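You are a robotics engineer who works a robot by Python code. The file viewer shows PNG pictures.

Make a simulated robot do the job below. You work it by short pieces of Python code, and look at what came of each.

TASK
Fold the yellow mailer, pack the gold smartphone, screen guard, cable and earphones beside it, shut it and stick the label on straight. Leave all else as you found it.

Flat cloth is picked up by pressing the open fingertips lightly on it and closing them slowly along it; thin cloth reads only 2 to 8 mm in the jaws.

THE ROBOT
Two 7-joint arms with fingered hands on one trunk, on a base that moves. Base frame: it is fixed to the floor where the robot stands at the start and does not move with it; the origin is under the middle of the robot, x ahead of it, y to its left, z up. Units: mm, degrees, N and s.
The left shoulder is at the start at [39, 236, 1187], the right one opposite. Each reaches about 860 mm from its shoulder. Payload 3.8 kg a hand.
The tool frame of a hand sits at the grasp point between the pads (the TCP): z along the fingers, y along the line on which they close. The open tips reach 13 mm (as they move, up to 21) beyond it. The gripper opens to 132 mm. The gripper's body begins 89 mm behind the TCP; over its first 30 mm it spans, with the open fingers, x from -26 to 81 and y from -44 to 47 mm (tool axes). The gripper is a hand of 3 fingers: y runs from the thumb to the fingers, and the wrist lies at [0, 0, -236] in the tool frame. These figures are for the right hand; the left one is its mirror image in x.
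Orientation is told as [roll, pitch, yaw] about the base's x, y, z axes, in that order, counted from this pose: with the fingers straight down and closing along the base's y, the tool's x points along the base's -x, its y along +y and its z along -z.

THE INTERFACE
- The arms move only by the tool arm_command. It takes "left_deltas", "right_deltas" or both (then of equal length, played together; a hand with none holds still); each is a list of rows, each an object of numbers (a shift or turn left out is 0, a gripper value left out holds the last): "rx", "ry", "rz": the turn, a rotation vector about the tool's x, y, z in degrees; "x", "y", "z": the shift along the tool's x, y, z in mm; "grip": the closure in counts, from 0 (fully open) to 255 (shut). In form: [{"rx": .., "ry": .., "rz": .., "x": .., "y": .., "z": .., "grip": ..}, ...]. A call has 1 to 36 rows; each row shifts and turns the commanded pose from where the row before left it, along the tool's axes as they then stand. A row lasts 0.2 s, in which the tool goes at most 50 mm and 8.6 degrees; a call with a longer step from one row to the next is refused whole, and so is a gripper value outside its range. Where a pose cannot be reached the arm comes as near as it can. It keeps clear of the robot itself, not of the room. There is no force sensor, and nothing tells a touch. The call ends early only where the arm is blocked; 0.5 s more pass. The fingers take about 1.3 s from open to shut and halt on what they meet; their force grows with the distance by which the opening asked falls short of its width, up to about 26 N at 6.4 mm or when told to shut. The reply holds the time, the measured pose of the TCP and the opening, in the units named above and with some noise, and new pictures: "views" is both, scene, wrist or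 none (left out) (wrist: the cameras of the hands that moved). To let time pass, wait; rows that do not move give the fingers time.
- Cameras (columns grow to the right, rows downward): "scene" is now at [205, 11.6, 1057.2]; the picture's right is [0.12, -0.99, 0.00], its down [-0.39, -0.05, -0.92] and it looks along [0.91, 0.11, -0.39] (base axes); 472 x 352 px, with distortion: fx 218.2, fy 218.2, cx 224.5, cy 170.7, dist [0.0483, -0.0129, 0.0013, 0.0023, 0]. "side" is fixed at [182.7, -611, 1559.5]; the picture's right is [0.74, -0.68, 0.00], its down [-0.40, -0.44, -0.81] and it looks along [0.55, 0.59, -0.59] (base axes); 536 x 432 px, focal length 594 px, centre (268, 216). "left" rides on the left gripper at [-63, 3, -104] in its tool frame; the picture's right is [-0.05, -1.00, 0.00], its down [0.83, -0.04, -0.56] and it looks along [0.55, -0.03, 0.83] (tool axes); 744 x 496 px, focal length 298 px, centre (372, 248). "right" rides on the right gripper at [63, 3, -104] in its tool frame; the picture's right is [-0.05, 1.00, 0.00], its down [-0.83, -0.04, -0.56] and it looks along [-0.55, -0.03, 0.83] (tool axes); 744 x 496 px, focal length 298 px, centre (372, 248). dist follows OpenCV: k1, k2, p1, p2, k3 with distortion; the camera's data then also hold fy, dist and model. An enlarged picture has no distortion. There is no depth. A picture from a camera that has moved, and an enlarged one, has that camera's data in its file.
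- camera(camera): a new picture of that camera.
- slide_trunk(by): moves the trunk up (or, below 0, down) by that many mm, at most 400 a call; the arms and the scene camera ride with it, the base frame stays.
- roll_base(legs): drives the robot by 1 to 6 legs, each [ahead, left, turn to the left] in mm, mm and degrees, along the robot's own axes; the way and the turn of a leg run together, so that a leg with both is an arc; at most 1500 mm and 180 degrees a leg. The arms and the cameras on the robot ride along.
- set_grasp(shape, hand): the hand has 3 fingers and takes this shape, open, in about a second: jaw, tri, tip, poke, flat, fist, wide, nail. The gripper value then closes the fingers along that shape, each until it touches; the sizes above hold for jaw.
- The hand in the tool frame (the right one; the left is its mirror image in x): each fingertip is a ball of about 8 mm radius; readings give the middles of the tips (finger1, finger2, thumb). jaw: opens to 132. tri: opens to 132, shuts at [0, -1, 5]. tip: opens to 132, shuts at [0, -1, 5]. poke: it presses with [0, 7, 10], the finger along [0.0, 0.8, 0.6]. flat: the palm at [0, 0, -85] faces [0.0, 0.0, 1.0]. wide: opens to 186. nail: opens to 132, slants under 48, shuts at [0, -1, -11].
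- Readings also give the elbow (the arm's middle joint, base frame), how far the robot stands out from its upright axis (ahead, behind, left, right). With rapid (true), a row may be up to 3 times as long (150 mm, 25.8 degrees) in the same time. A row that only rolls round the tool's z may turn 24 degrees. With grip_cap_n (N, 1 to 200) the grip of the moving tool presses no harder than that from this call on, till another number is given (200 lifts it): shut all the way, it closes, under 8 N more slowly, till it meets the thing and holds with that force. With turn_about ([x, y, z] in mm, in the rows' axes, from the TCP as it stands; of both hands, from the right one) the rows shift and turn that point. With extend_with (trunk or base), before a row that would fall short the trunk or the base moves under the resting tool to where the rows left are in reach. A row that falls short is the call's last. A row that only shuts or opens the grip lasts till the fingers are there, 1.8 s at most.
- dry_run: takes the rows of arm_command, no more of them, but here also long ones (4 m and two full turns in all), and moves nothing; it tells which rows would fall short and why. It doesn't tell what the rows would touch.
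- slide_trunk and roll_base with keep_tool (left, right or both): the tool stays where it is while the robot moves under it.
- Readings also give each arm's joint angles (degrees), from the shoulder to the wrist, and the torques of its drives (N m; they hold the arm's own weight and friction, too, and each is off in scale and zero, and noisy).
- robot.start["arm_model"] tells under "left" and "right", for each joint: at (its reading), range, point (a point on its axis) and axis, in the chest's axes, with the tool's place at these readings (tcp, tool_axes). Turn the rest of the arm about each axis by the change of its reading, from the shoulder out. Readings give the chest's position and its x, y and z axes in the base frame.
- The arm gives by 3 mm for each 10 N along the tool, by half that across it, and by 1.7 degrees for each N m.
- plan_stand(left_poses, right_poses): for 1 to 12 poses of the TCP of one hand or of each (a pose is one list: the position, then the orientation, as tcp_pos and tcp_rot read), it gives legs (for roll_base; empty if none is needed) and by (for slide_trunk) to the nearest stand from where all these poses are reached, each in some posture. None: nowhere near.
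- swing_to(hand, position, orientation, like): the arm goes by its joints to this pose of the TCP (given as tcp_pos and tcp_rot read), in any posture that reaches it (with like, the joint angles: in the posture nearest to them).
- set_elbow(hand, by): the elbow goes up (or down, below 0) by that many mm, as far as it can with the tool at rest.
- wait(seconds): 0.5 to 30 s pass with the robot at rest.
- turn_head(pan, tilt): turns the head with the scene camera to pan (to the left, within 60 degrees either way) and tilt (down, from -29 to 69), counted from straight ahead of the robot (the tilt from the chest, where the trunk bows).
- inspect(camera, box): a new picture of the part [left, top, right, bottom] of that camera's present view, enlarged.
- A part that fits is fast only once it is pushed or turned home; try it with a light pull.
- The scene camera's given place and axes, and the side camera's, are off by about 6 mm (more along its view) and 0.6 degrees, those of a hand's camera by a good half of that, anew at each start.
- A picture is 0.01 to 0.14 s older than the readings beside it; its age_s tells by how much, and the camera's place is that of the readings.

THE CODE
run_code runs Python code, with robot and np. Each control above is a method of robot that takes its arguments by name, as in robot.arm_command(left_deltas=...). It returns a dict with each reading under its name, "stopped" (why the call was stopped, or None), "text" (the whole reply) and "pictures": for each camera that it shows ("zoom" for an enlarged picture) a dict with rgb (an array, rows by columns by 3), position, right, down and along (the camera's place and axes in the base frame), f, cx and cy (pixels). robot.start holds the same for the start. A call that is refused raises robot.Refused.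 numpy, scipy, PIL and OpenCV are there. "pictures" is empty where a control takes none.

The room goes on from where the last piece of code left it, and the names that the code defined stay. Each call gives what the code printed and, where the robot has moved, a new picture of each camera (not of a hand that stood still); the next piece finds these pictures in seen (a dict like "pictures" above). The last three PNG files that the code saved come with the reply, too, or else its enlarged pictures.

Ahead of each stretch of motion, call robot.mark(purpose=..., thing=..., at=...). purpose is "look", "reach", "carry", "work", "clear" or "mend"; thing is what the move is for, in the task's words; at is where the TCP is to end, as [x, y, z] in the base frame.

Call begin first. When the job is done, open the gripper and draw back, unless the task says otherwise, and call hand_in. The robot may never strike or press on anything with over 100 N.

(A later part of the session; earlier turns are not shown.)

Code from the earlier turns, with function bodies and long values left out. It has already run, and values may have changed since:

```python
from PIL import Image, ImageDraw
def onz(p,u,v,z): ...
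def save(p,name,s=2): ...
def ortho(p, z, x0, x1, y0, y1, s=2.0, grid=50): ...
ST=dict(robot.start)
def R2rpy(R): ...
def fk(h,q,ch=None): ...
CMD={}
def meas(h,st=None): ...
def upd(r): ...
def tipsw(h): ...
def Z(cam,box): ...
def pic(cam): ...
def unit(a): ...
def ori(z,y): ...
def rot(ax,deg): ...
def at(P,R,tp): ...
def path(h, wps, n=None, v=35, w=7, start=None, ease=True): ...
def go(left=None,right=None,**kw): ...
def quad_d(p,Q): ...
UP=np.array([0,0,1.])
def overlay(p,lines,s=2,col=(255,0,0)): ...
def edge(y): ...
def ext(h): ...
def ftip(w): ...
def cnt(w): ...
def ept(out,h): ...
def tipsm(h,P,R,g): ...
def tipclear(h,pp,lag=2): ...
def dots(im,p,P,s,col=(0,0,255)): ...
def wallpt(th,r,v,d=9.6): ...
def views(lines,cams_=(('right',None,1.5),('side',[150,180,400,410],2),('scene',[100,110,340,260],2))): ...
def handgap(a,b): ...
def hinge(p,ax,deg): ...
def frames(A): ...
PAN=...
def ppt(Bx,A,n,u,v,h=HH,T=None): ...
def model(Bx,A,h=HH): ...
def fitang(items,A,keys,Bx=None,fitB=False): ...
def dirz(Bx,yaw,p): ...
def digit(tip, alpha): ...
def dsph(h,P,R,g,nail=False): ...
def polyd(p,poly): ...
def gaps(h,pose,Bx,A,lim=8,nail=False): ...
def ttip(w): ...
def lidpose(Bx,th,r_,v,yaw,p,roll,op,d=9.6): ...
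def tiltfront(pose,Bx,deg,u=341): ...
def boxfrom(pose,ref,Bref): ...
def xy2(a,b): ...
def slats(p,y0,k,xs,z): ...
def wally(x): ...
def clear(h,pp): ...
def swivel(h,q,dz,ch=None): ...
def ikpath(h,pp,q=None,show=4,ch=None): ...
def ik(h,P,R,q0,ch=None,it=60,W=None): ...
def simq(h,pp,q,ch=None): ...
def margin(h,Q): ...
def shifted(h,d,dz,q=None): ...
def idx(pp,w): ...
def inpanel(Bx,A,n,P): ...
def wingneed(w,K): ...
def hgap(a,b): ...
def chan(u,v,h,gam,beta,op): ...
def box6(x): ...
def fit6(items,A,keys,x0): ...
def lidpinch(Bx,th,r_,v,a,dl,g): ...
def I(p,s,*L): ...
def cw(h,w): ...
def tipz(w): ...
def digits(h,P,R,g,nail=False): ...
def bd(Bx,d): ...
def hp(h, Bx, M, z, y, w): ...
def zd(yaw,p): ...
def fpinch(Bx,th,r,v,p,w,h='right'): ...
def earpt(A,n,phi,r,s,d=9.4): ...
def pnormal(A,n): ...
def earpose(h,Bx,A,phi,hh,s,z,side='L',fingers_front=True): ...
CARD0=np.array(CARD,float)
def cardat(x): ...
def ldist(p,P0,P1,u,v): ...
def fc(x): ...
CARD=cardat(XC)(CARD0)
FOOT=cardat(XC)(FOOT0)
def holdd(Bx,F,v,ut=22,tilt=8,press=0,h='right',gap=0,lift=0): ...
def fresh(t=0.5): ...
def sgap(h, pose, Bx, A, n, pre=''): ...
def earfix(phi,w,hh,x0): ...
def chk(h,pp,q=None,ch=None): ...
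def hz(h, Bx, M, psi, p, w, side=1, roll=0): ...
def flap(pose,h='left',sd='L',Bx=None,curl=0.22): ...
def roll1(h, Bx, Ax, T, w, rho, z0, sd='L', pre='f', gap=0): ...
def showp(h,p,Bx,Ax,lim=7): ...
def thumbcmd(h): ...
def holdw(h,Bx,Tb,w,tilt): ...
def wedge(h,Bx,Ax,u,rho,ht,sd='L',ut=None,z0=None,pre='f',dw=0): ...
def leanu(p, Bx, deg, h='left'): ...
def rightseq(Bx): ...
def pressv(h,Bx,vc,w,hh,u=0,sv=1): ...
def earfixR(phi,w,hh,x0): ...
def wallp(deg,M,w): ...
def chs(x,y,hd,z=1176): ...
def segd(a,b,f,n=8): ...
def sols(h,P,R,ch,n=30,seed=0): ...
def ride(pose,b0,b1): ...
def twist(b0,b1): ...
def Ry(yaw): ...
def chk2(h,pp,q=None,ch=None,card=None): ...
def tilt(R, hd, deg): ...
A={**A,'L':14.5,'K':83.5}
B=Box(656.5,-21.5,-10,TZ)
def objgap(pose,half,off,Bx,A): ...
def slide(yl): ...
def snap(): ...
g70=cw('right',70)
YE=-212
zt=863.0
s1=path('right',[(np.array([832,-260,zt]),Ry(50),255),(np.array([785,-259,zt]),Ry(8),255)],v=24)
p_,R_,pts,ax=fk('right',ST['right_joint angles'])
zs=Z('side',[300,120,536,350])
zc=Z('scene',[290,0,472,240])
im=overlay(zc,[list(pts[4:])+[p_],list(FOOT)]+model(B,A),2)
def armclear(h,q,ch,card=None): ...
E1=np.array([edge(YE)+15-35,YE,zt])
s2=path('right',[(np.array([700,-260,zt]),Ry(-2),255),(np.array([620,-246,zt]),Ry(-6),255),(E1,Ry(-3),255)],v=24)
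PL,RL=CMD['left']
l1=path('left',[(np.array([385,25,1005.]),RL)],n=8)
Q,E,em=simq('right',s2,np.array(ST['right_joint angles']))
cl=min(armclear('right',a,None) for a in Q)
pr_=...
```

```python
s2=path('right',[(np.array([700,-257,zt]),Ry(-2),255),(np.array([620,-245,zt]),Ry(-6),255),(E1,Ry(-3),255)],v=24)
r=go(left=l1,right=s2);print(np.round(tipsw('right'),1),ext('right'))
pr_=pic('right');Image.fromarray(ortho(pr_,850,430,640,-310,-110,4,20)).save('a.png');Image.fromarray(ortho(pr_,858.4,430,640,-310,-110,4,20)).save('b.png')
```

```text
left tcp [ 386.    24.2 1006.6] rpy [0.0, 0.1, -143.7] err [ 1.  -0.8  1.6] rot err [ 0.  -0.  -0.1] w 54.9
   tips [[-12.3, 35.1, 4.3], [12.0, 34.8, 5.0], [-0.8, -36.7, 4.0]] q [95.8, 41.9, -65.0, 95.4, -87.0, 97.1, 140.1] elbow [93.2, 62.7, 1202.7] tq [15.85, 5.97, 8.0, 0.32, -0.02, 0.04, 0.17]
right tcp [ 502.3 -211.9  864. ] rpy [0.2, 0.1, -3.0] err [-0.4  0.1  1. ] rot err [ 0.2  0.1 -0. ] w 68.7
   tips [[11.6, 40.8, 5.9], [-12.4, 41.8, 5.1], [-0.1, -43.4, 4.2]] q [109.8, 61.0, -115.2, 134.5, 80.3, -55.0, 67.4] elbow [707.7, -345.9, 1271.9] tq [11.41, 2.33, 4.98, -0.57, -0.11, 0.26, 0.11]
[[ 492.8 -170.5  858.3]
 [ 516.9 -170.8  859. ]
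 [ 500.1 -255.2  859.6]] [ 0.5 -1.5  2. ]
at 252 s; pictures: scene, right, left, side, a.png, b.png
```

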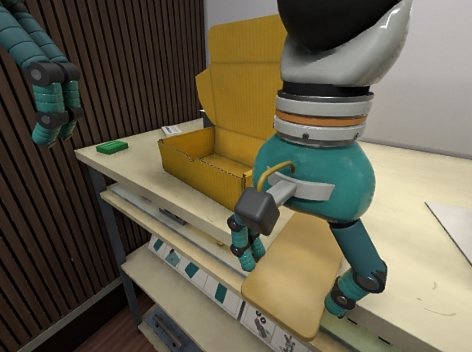

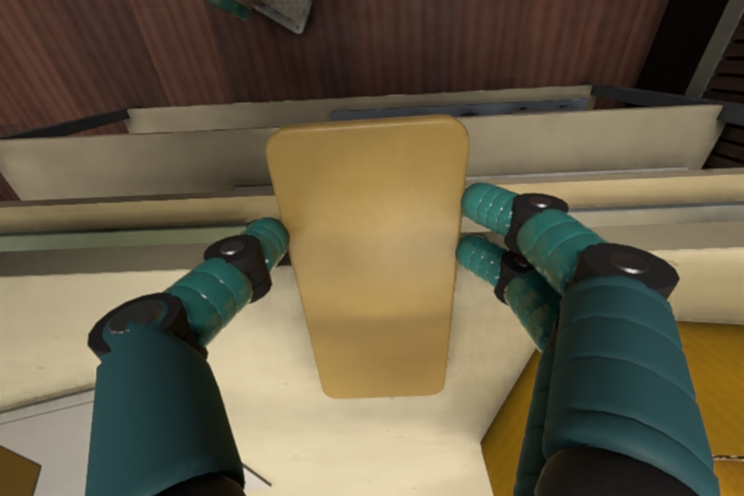

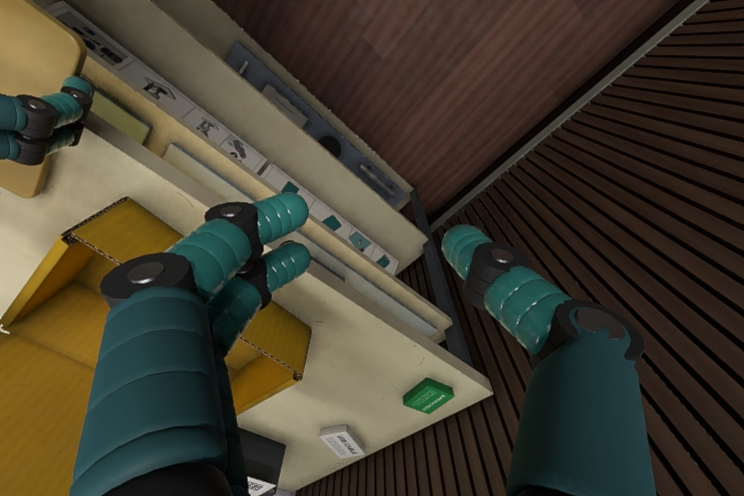

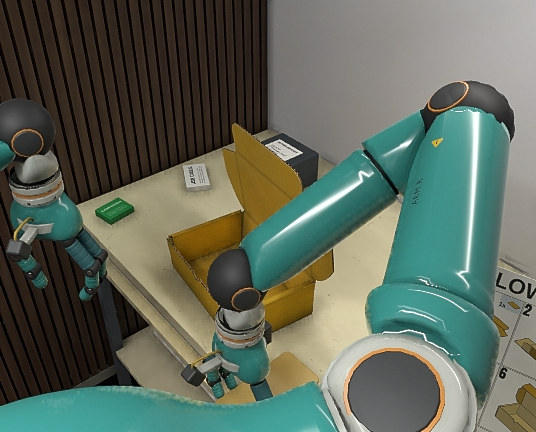

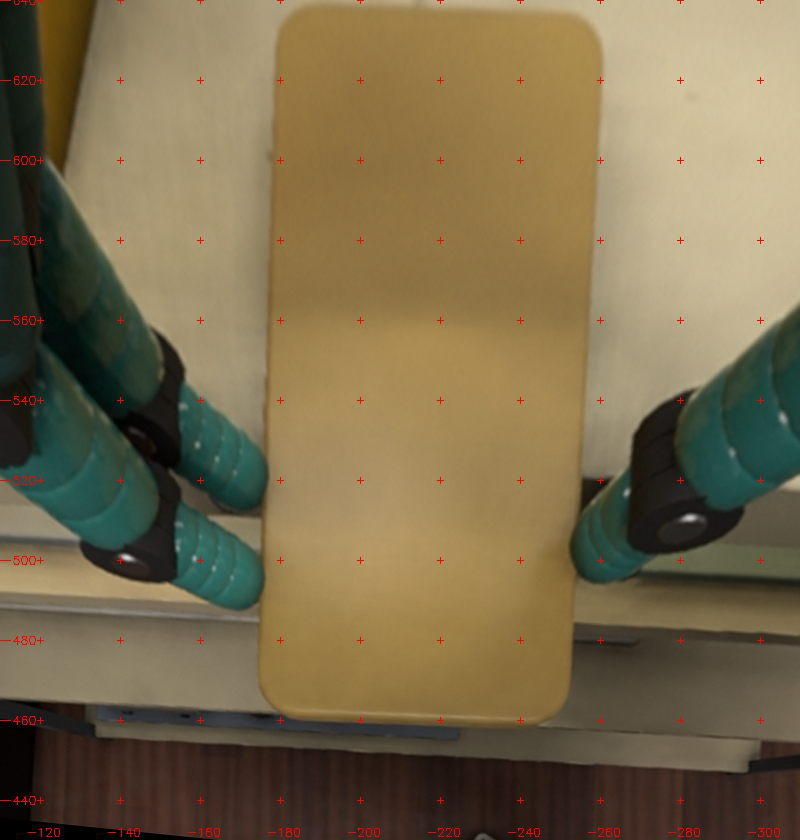

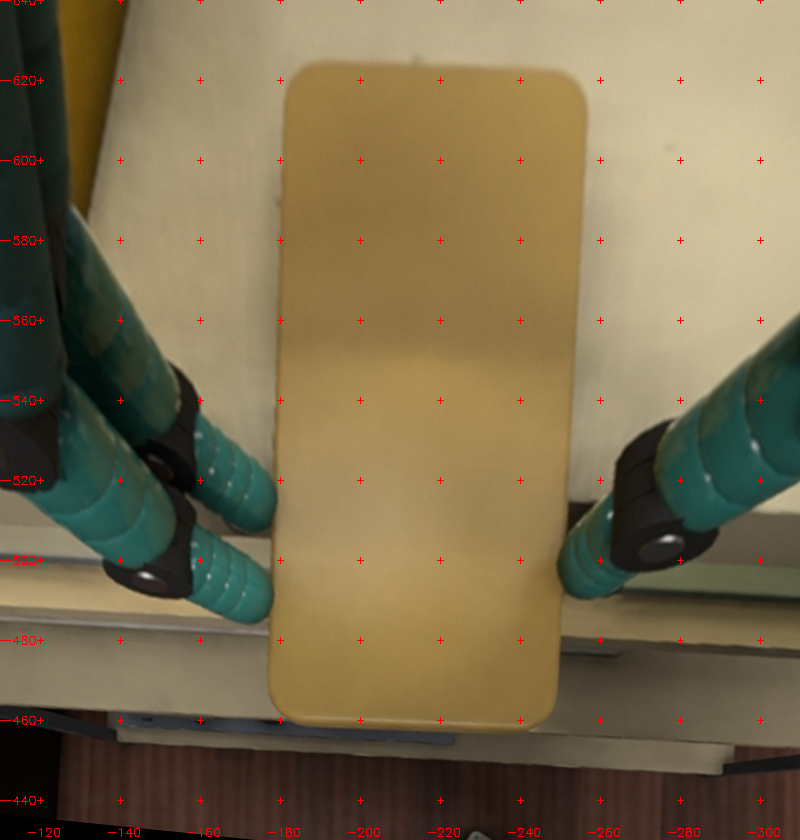

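```python
P0_,R0_=CMD['right'];g83=cw('right',83);Pg=np.array([500.3,-212.8,855.5])
robot.mark(purpose='mend',thing='gold smartphone',at=[float(x) for x in Pg])
r=go(right=[(P0_+[0,0,1.5],R0_,255),(P0_+[0,0,1.5],R0_,g83),(P0_+[-2.4,-0.8,-2],R0_,g83),(Pg,R0_,g83)],grip_cap_n=200)
print(np.round(tipsw('right'),1),ext('right'))
pr_=pic('right');Image.fromarray(ortho(pr_,858.4,430,640,-310,-110,4,20)).save('a.png');save(Z('scene',[220,200,400,350]),'b.png',2)
```

```text
right tcp [ 499.6 -212.5  856.9] rpy [0.3, 0.1, -3.0] err [-0.7  0.3  1.4] rot err [ 0.3  0.1 -0. ] w 81.4
   tips [[11.9, 49.4, 5.5], [-12.0, 48.8, 5.3], [0.0, -51.2, 4.2]] q [108.5, 60.1, -115.3, 134.3, 78.4, -54.7, 68.8] elbow [708.1, -338.6, 1267.6] tq [12.26, 3.02, 4.91, 0.46, 0.02, -0.05, 0.1]
[[ 490.3 -162.5  851.7]
 [ 514.1 -164.4  851.8]
 [ 496.9 -263.6  852.4]] [-0.2  0.5 -2.1]
at 254 s; pictures: scene, right, side, a.png, b.png
```

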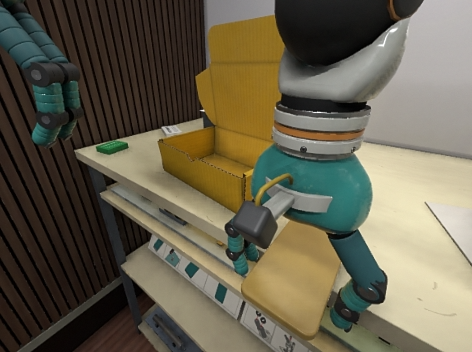

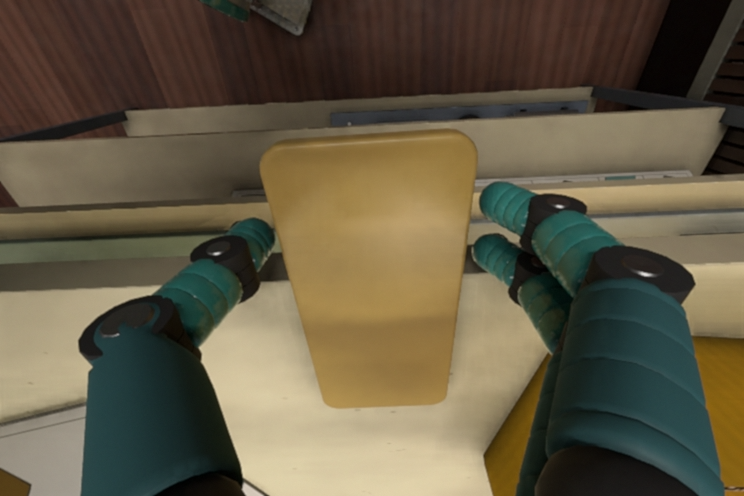

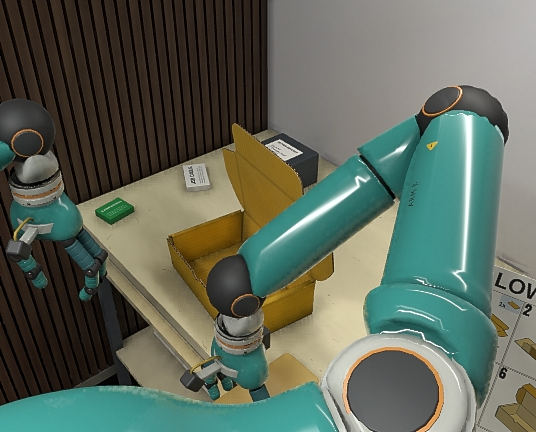

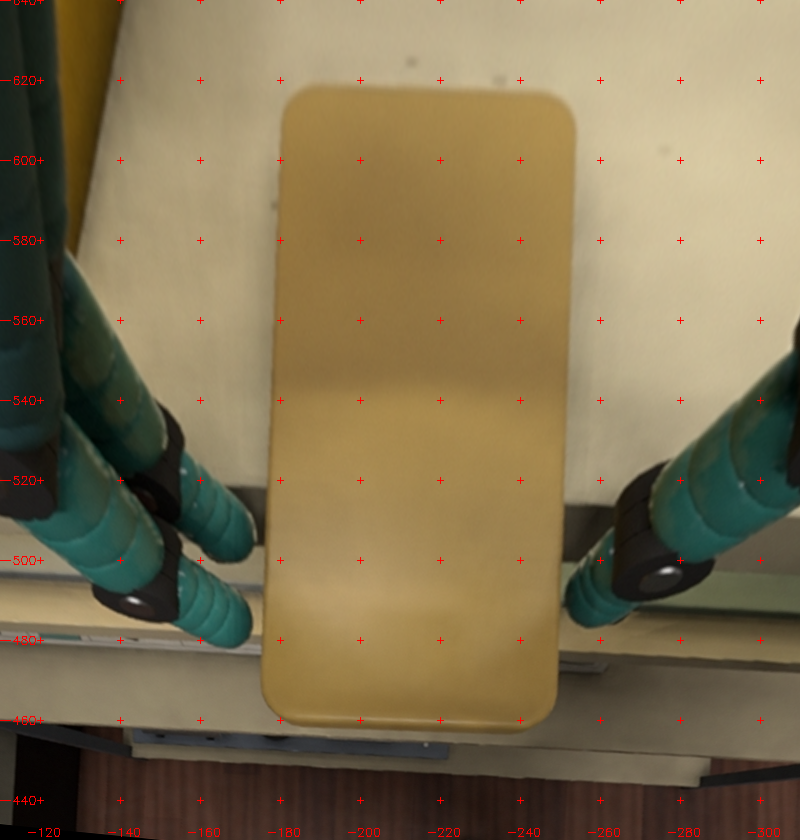

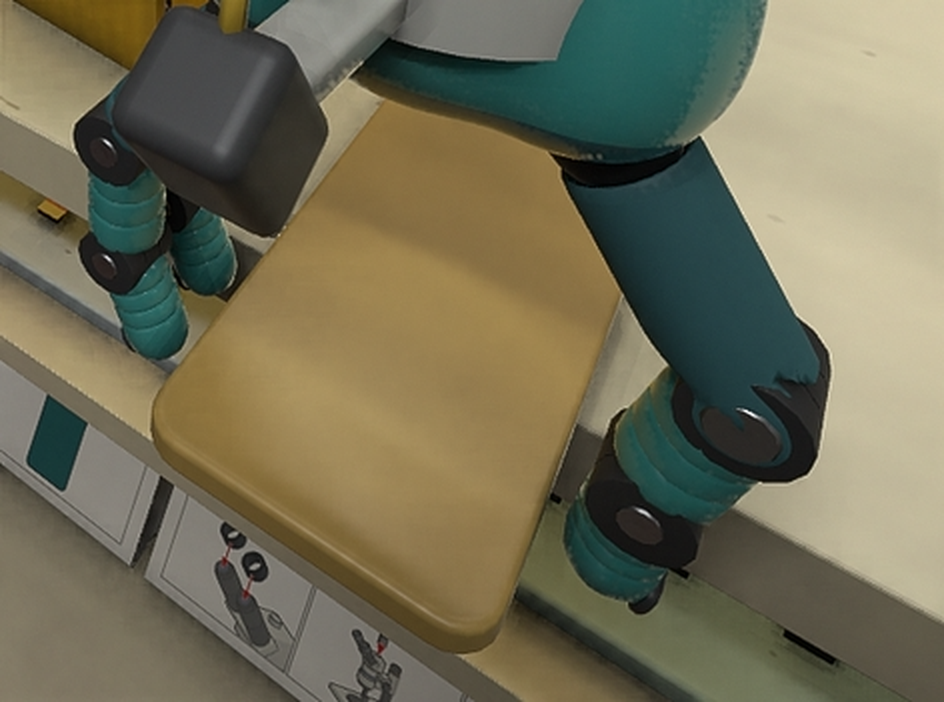

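```python
r=go(right=[(Pg,R0_,255)]);print(np.round(tipsw('right'),1),ext('right'))
z0=Z('right',[220,100,520,430])
robot.mark(purpose='carry',thing='gold smartphone',at=[650,-56,868])
r=go(right=path('right',[(Pg+[1,0,12],R0_,255),(Pg+[12,-3,24],R0_,255),(Pg+[36,-10,30],R0_,255)],n=5));print(ext('right'))
z1=Z('right',[220,100,520,430]);upd(robot.wait(seconds=2));print(ST['right_width'],ST['right_fingertips']);z2=Z('right',[220,100,520,430])
Image.fromarray(np.hstack([z['rgb'][:,130:614] for z in(z0,z1,z2)])).save('a.png');save(Z('scene',[200,150,400,330]),'b.png',2)
```

```text
right tcp [ 500.  -212.5  857.3] rpy [0.5, 0.1, -3.0] err [-0.3  0.3  1.8] rot err [ 0.5  0.1 -0. ] w 72.9
   tips [[12.4, 40.9, 4.3], [-11.7, 43.3, 4.6], [-0.3, -48.3, 4.1]] q [108.6, 60.2, -115.3, 134.4, 78.5, -54.7, 68.7] elbow [705.8, -338.8, 1269.5] tq [11.77, 2.02, 4.9, 0.27, -0.02, -0.08, 0.18]
[[ 489.8 -171.   853.4]
 [ 513.9 -169.8  853.1]
 [ 497.8 -260.7  852.8]] [ 0.1  0.  -0.2]
right tcp [ 535.8 -222.4  886.6] rpy [0.1, 0.1, -3.1] err [-0.5  0.4  1.1] rot err [ 0.1  0.1 -0.1] w 67.0
   tips [[12.1, 40.2, 3.9], [-12.0, 41.0, 5.2], [-0.8, -44.2, 4.5]] q [114.1, 69.8, -117.1, 135.8, 85.4, -55.8, 58.0] elbow [722.1, -388.5, 1293.0] tq [11.12, 1.17, 5.22, -0.6, -0.12, -0.1, 0.2]
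[-0.4 -0.5 -0.6]
67.0 [[12.1, 40.2, 3.9], [-12.0, 41.0, 5.2], [-0.8, -44.2, 4.5]]
at 259 s; pictures: scene, right, side, a.png, b.png
```

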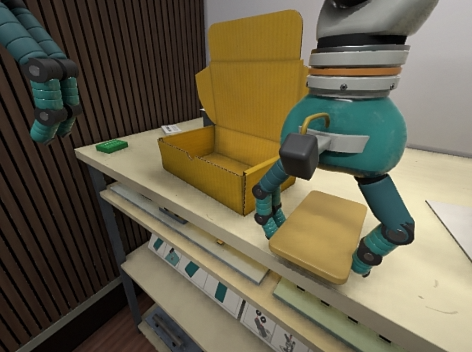

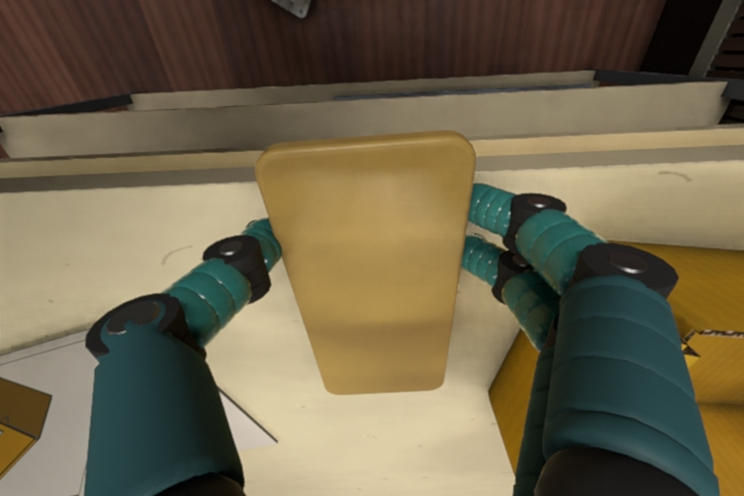

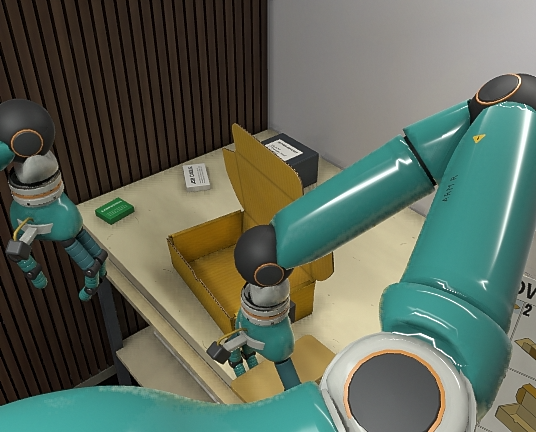

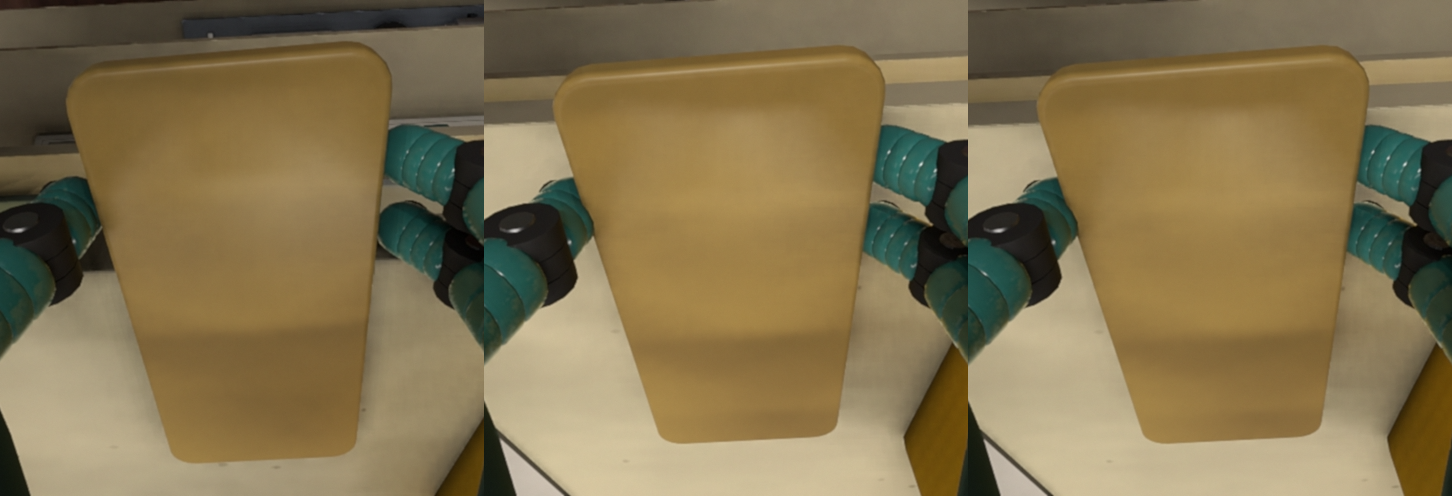

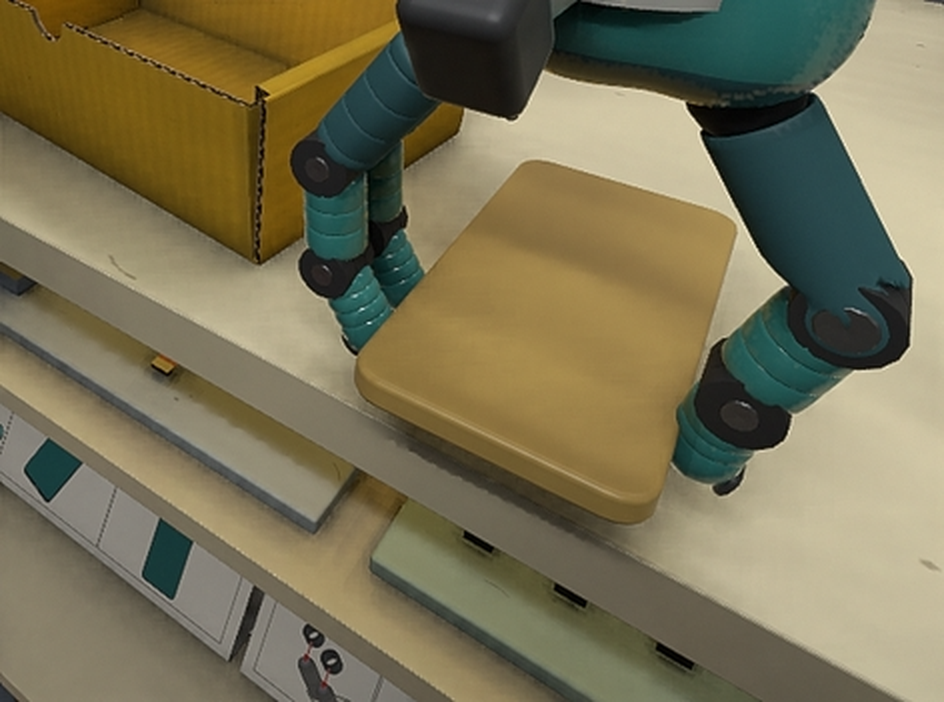

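```python
s=(*CMD['right'],g70);Rb=Ry(B.yaw+90)
print(np.round(B.b(s[0])))
W=[(B.w([-80,-215,90]),Ry(3)),(B.w([-66,-165,112]),Ry(35)),(B.w([-36,-80,112]),Ry(70)),(B.w([-15,-40,98]),Rb),(B.w([-7,-38,68]),Rb)]
pp=path('right',W,v=26,w=7,start=s);q=chk2('right',pp)
for p in pp: print(np.round(B.b(p[0])),gaps('right',p,B,A,18),objgap(p,(79,36.5,9),(-38,-2,6),B,A))
dn=path('right',[(B.w([-2,-38,42]),Rb),(B.w([-1,-38,18]),Rb)],v=14,start=pp[-1]);chk2('right',dn,q)
for p in dn: print(np.round(B.b(p[0])),gaps('right',p,B,A,15))
```

```text
[ -83. -219.   36.]
right n 17 err 0.0 margin (7, 4) arm-card [114, 127, 136, 140, 143, 145, 147, 147, 146, 146, 146, 145, 144, 137, 129, 122, 114] q [ 108.   59. -105.   91.  107.  -67.  -62.] elbow [ 702. -329. 1264.]
[ -83. -219.   56.] {} ('SR', 49)
[ -82. -217.   76.] {} ('SR', 44)
[ -80. -215.   90.] {} ('SR', 37)
[ -78. -210.   97.] {} ('SR', 24)
[ -76. -202.  103.] {} ('S1R', 16)
[ -73. -190.  108.] {} ('S1R', 21)
[ -69. -177.  111.] {} ('S1R', 24)
[ -65. -163.  112.] {} ('S1R', 25)
[ -61. -148.  112.] {} ('S1R', 25)
[ -56. -132.  112.] {} ('S1R', 25)
[ -50. -114.  112.] {} ('S1R', 25)
[-43. -97. 112.] {} ('S1R', 25)
[-36. -79. 112.] {} ('S1R', 25)
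[-26. -56. 108.] {} ('S1R', 23)
[-16. -41.  99.] {'L': (13, 'th mid')} ('F', 29)
[-10. -39.  86.] {'F': (17, 'f2 tip'), 'L': (9, 'th mid'), 'T': (17, 'body')} ('S2R', 29)
[ -7. -38.  68.] {'F': (12, 'f2 dist'), 'L': (8, 'th mid'), 'T': (15, 'body')} ('S2R', 30)
right n 5 err 0.0 margin (40, 3) arm-card [110, 106, 100, 95, 91] q [ 103.   56. -107.   89.  104.  -62.  -62.] elbow [ 703. -320. 1238.]
[ -5. -38.  60.] {'F': (11, 'f2 dist'), 'L': (7, 'th mid'), 'T': (13, 'body')}
[ -3. -38.  49.] {'F': (9, 'f2 mid'), 'L': (6, 'th mid'), 'T': (7, 'body')}
[ -2. -38.  37.] {'F': (8, 'f1 mid'), 'K': (13, 'th mid'), 'L': (7, 'th mid'), 'T': (3, 'body')}
[ -1. -38.  26.] {'base': (11, 'f1 tip'), 'F': (7, 'f1 mid'), 'K': (10, 'th mid'), 'L': (8, 'th mid'), 'T': (3, 'body'), 'table': (14, 'f1 tip')}
[ -1. -38.  18.] {'base': (3, 'f1 tip'), 'F': (5, 'f1 mid'), 'K': (8, 'th mid'), 'L': (9, 'th mid'), 'T': (4, 'body'), 'table': (6, 'f1 tip')}
at 259 s; pictures: none, as the robot has not moved
```

```python
r=go(right=[(p[0],p[1],255) for p in pp]);print(np.round(B.b(meas('right')[0]),1))
V=views(model(B,A),(('right',None,1.5),('side',[150,115,370,355],2),('left',[0,130,400,450],1.5)))
```

```text
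right tcp [642.3 -58.5 919.2] rpy [0.0, -0.1, 79.8] err [-0.7 -0.8  1.2] rot err [ 0.1 -0.  -0.2] w 66.9
   tips [[12.1, 40.2, 3.9], [-12.0, 41.0, 5.2], [-0.8, -44.2, 4.5]] q [107.3, 58.9, -104.2, 91.2, 106.1, -67.1, -61.2] elbow [703.7, -329.7, 1261.4] tq [16.54, 4.25, 6.71, -1.99, -0.1, 0.09, 0.19]
[ -7.6 -38.9  69.2]
at 263 s; pictures: scene, right, side, a.png, b.png, c.png
```

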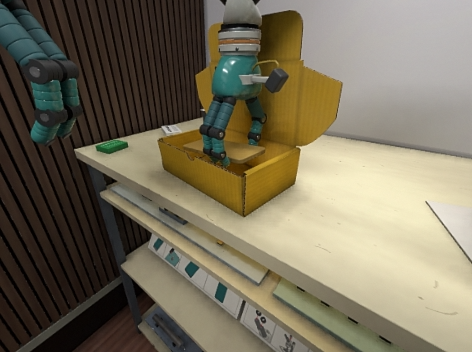

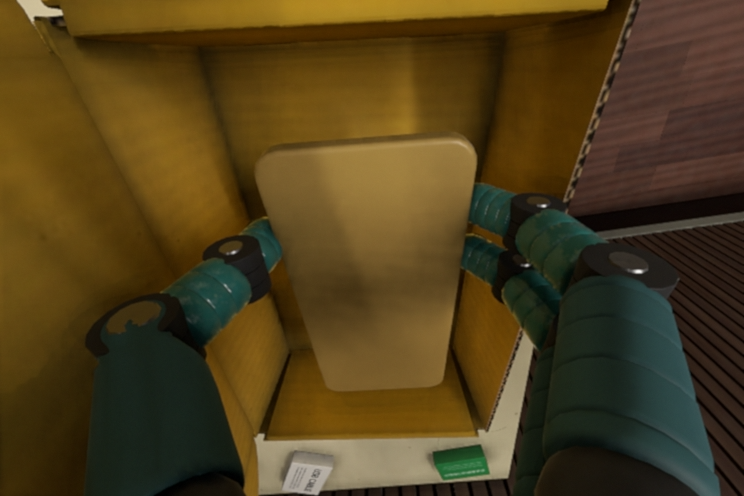

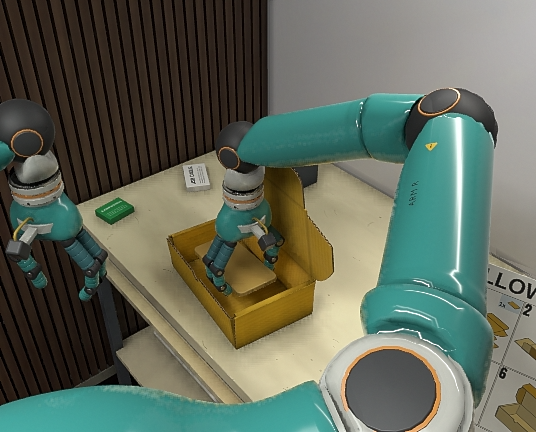

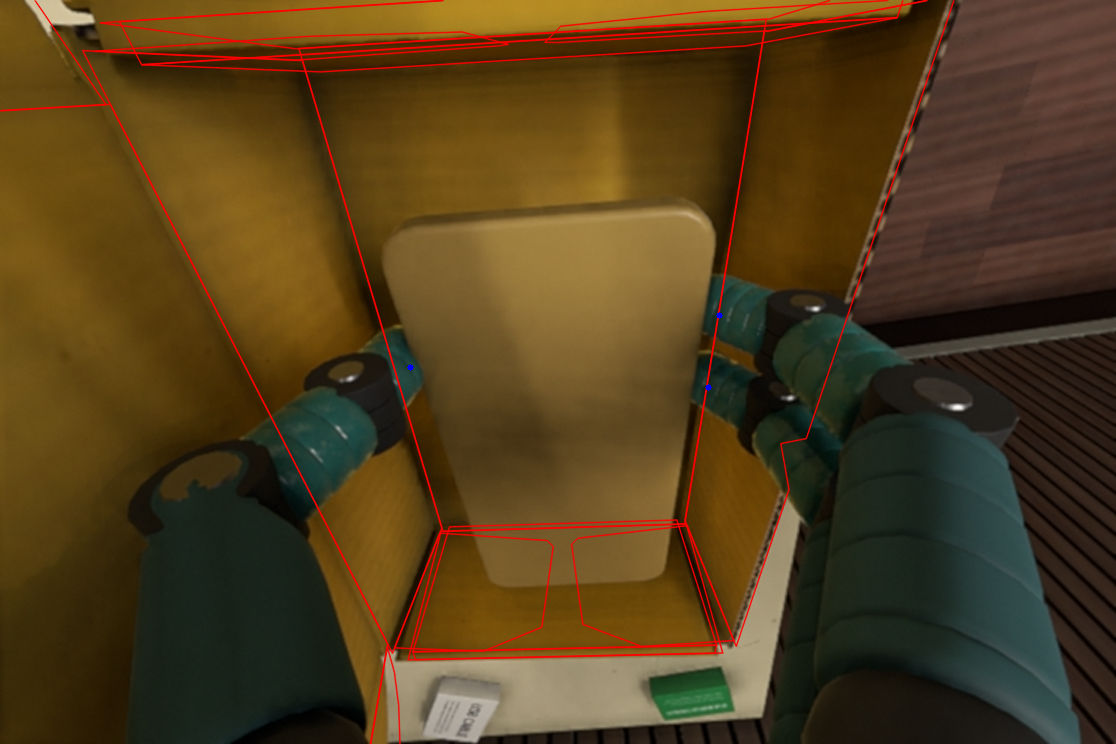

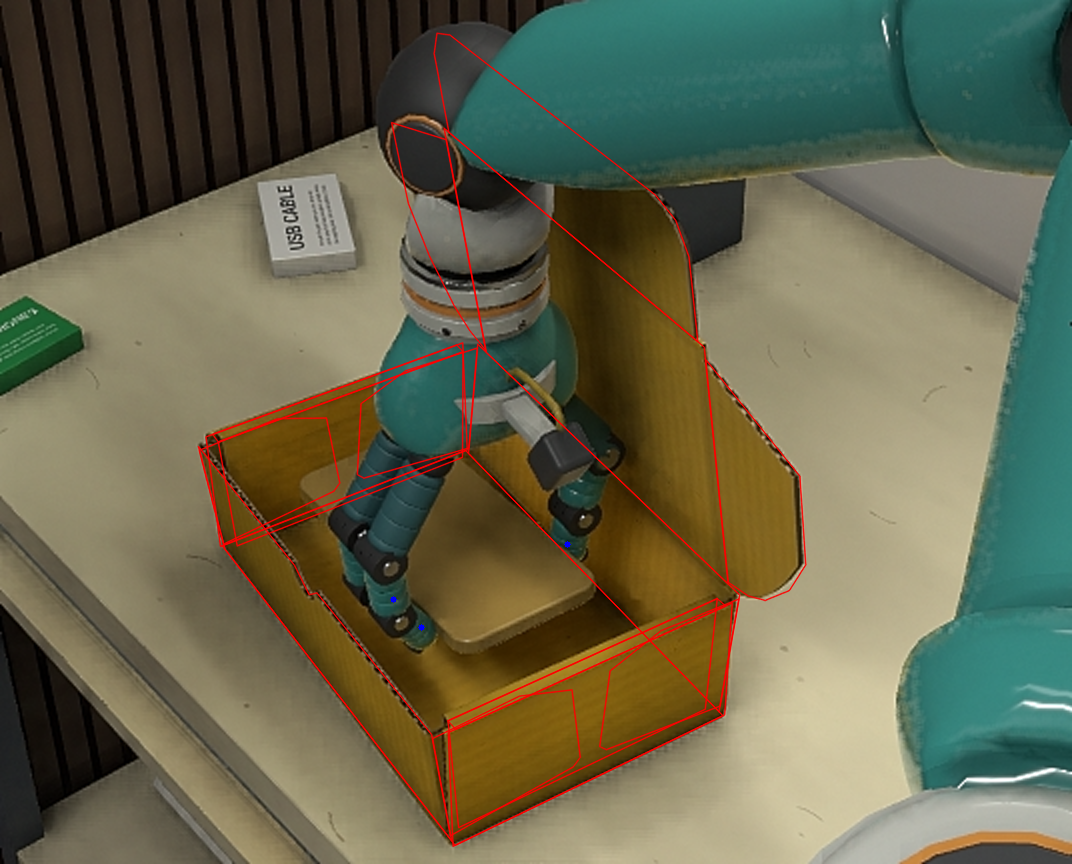

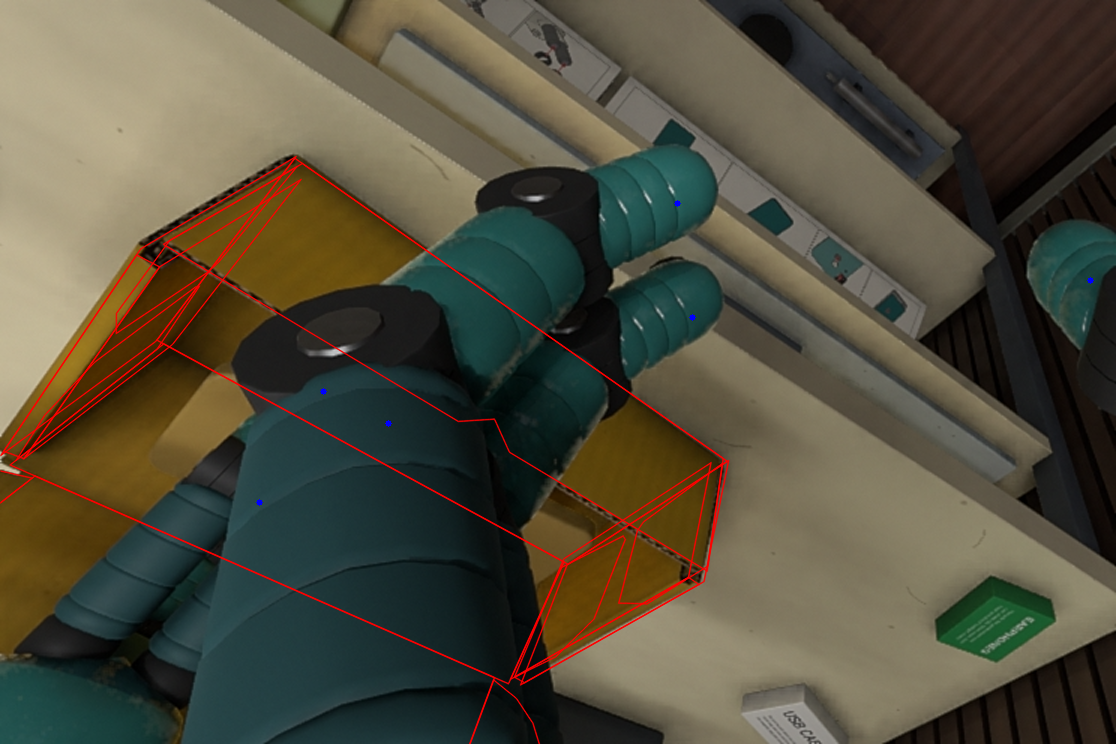

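```python
def armlid(h,q,Bx,Ax,ch=None,names=('T','L','WR','WL')):
    p,R,pts,ax=fk(h,q,ch);T=frames(Ax);best=1e9
    for n in names:
        Ti=np.linalg.inv(T[n]);f=lambda c:polyd((Ti@np.r_[Bx.b(c),1])[:3],PAN[n])
        best=min(best,segd(pts[4],pts[5],f,12)-38,segd(pts[3],pts[4],f,3)-48,segd(pts[5],pts[6],f,3)-36)
    return round(best)
q=np.array(ST['right_joint angles']);print(armlid('right',q,B,A))
dn=path('right',[(B.w([-3,-38,42]),Rb),(B.w([-2,-38,17]),Rb)],v=14)
for dz in (0,30,60):
    Q,E,em=simq('right',dn,swivel('right',q,dz));print(dz,[armlid('right',a,B,A) for a in Q],np.round(Q[-1]))
for ln in (3,5):
    Rl=rot(B.R[:,1],-ln)@Rb;print(np.round(B.R.T@Rl[:,2],2))
    d2=path('right',[(B.w([0,-38,42]),Rl),(B.w([3,-38,19]),Rl)],v=14);Q,E,em=simq('right',d2,q);print(ln,[armlid('right',a,B,A) for a in Q],[gaps('right',p,B,A,10) for p in d2])
```

```text
22
0 [19, 11, 2, -4, -8] [ 102.   56. -106.   89.  103.  -62.  -62.]
30 [19, 15, 8, 2, -2] [ 110.   54. -118.   89.  111.  -55.  -64.]
60 [19, 17, 12, 7, 5] [ 117.   49. -131.   88.  122.  -48.  -69.]
[ 0.05  0.   -1.  ]
3 [21, 16, 10, 3, -1] [{}, {}, {}, {}, {'base': (3, 'f1 tip'), 'table': (6, 'f1 tip')}]
[ 0.09 -0.   -1.  ]
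5 [23, 20, 16, 9, 4] [{}, {}, {}, {}, {'base': (3, 'f1 tip'), 'table': (6, 'f1 tip')}]
at 263 s; pictures: none, as the robot has not moved
```

```python
upd(robot.set_elbow(hand='right',by=40));print(ST['right_joint angles'])
Rl=rot(B.R[:,1],-4)@Rb
d2=path('right',[(B.w([-1,-38,42]),Rl,255),(B.w([2,-38,18.5]),Rl,255)],v=14)
r=go(right=d2);print(np.round([B.b(t) for t in tipsw('right')],1),ext('right'),armlid('right',ST['right_joint angles'],B,A))
V=views(model(B,A),(('right',None,1.5),('side',[150,115,370,355],2)))
```

```text
[117.8, 54.6, -121.9, 90.5, 117.5, -57.1, -65.8]
right tcp [652.3 -59.1 870.6] rpy [-3.6, 0.0, 80.2] err [0.4 0.2 2.1] rot err [0.1 0.4 0.2] w 66.9
   tips [[12.1, 40.2, 3.9], [-11.8, 40.2, 5.4], [0.1, -45.2, 4.3]] q [114.3, 50.7, -124.9, 89.4, 112.3, -52.5, -62.4] elbow [674.9, -294.5, 1284.0] tq [14.97, 3.29, 4.99, -2.68, -0.27, 0.26, 0.24]
[[-37.4 -50.   14.2]
 [-37.4 -26.1  12.7]
 [ 47.8 -37.7  19.1]] [-0.5 -1.5  2.1] 12
at 265 s; pictures: scene, right, side, a.png, b.png
```

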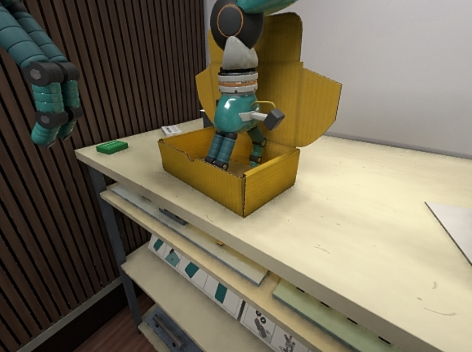

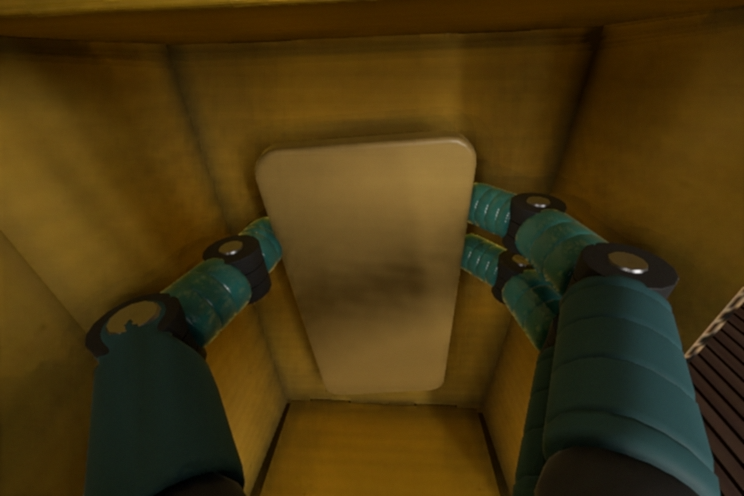

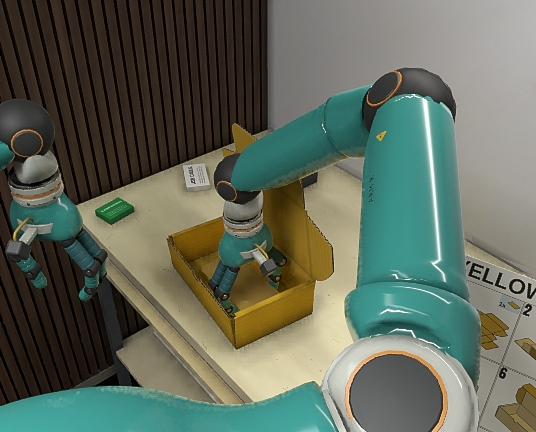

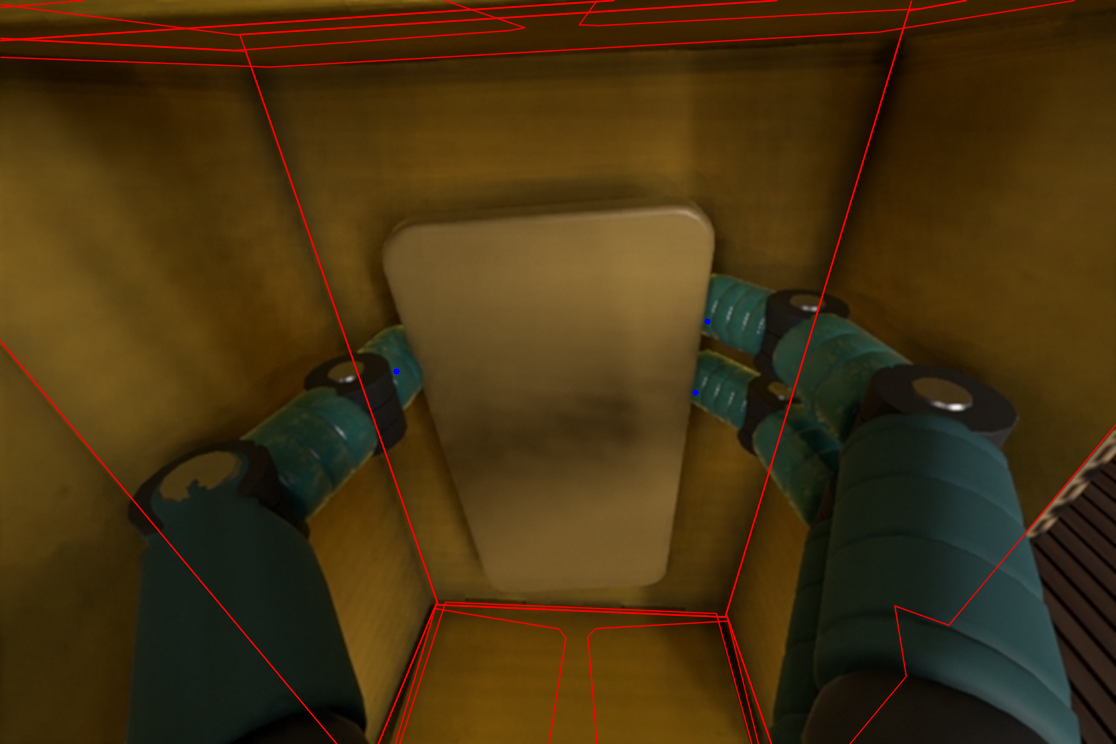

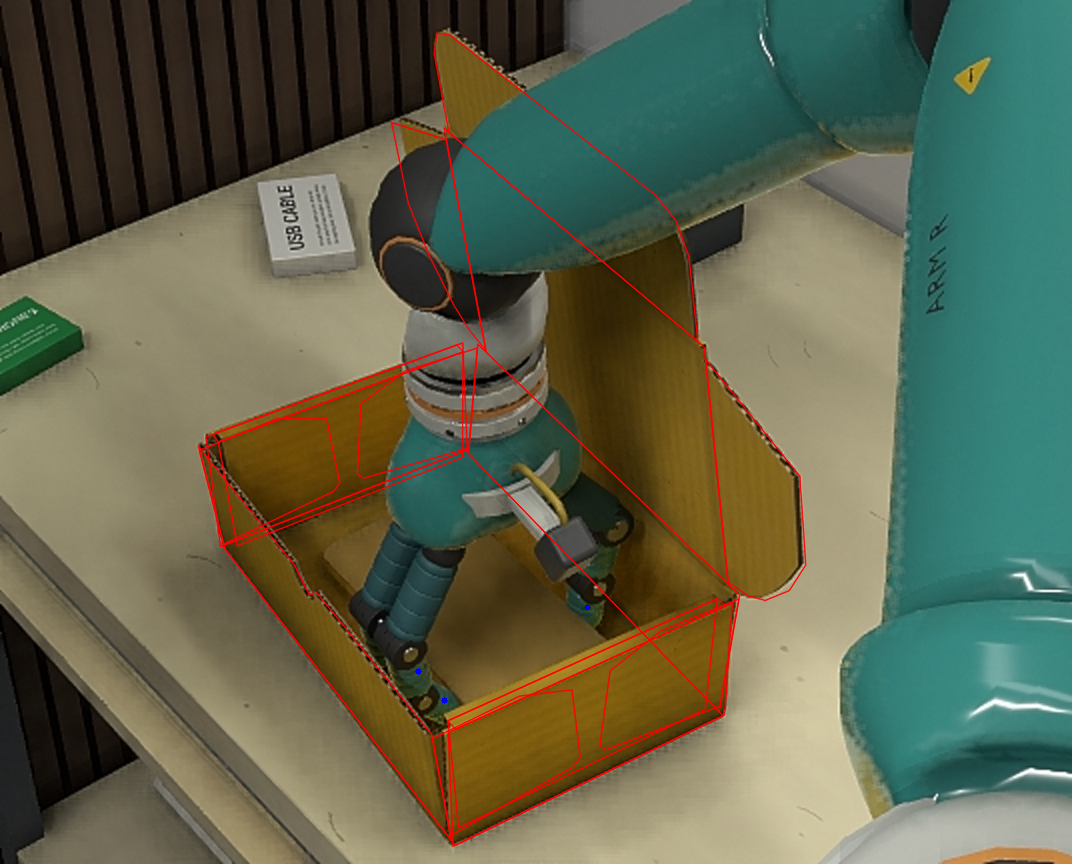

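```python
P0_,R0_=CMD['right']
robot.mark(purpose='clear',thing='gold smartphone',at=[float(x) for x in B.w([-14,-40,100])])
r=go(right=[(P0_,R0_,cw('right',66)),(P0_,R0_,cw('right',72)),(P0_,R0_,cw('right',78)),(P0_,R0_,cw('right',84))])
g84=cw('right',84)
CARD=np.array(CARD,float);CARD0=np.array(CARD0,float)
def cardpinch(C,t,depth,tl,w,sgn=1):
    top=C[1]+(C[2]-C[1])*t;d=unit(C[0]-C[1]);e=unit(C[2]-C[1]);M=top+d*depth
    hdn=unit(np.array([d[0],d[1],0]));z=unit(-UP*np.cos(np.radians(tl))+hdn*np.sin(np.radians(tl)))
    y=np.cross(z,e);y=y*np.sign(y@hdn)*sgn
    return (*at(M,ori(z,y),[0,0,4.5]),cw('right',w))
up=path('right',[(B.w([-1,-38,50]),Rl,g84),(B.w([-16,-42,105]),Rl,g84),(B.w([-34,-90,200]),Rb,g84),(B.w([-20,-190,295]),Ry(85),cw('right',50))],v=36)
print([gaps('right',p,B,A,9) for p in up]);q=chk2('right',up)
b0=ST['robot x, y, heading'];b1=(202,-485,60);ch=chs(*b1);s=(*ride(up[-1],b0,b1),up[-1][2]);print(np.round(s[0]))
for tl in (10,18,28):
    c0=cardpinch(CARD,0.5,-35,tl,40);c1=cardpinch(CARD,0.5,18,tl,40);c2=cardpinch(CARD0,0.5,18,tl,0)
    pp=path('right',[(np.array([700,-430,1170.]),Ry(95)),c0,c1,c2],v=36,start=s);print(tl,np.round(R2rpy(c1[1])));chk2('right',pp,q,ch)
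```

```text
right tcp [652.1 -58.9 870.7] rpy [-3.5, -0.3, 80.2] err [0.2 0.4 2.2] rot err [0.4 0.4 0.2] w 87.3
   tips [[11.9, 53.1, 5.1], [-12.0, 54.3, 4.9], [0.5, -51.4, 4.5]] q [114.3, 50.8, -124.9, 89.6, 112.3, -52.3, -62.3] elbow [673.1, -296.3, 1283.2] tq [14.68, 2.45, 4.49, -2.25, -0.08, -0.23, 0.09]
[{'F': (4, 'f2 mid'), 'L': (6, 'th mid')}, {'F': (7, 'f2 dist'), 'L': (7, 'th mid')}, {}, {}, {}, {}, {}, {}, {}, {}, {}]
right n 11 err 0.0 margin (19, 1) arm-card [153, 165, 178, 190, 199, 199, 199, 199, 199, 199, 199] q [ 151.   83. -119.  116.  126.  -85.  -65.] elbow [ 685. -493. 1391.]
[ 599. -290. 1145.]
10 [ 10.   0. 104.]
right n 14 err 0.0 margin (3, 6) arm-card [199, 199, 199, 199, 194, 176, 173, 183, 185, 180, 173, 171, 168, 165] q [ 106.  118.  -89.  107.  116. -101. -121.] elbow [ 684. -741. 1285.]
18 [ 18.   0. 104.]
right n 14 err 0.1 margin (3, 6) arm-card [199, 199, 199, 199, 194, 176, 175, 189, 193, 188, 185, 177, 175, 165] q [  77.  115.  -65.   99.  125. -103. -126.] elbow [ 691. -722. 1295.]
28 [ 28.   1. 104.]
right n 14 err 0.1 margin (3, 6) arm-card [199, 199, 199, 199, 191, 175, 179, 198, 199, 199, 192, 180, 177, 137] q [  32.  107.  -19.   87.  129. -112. -127.] elbow [ 710. -700. 1269.]
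at 267 s; pictures: scene, right, side
```

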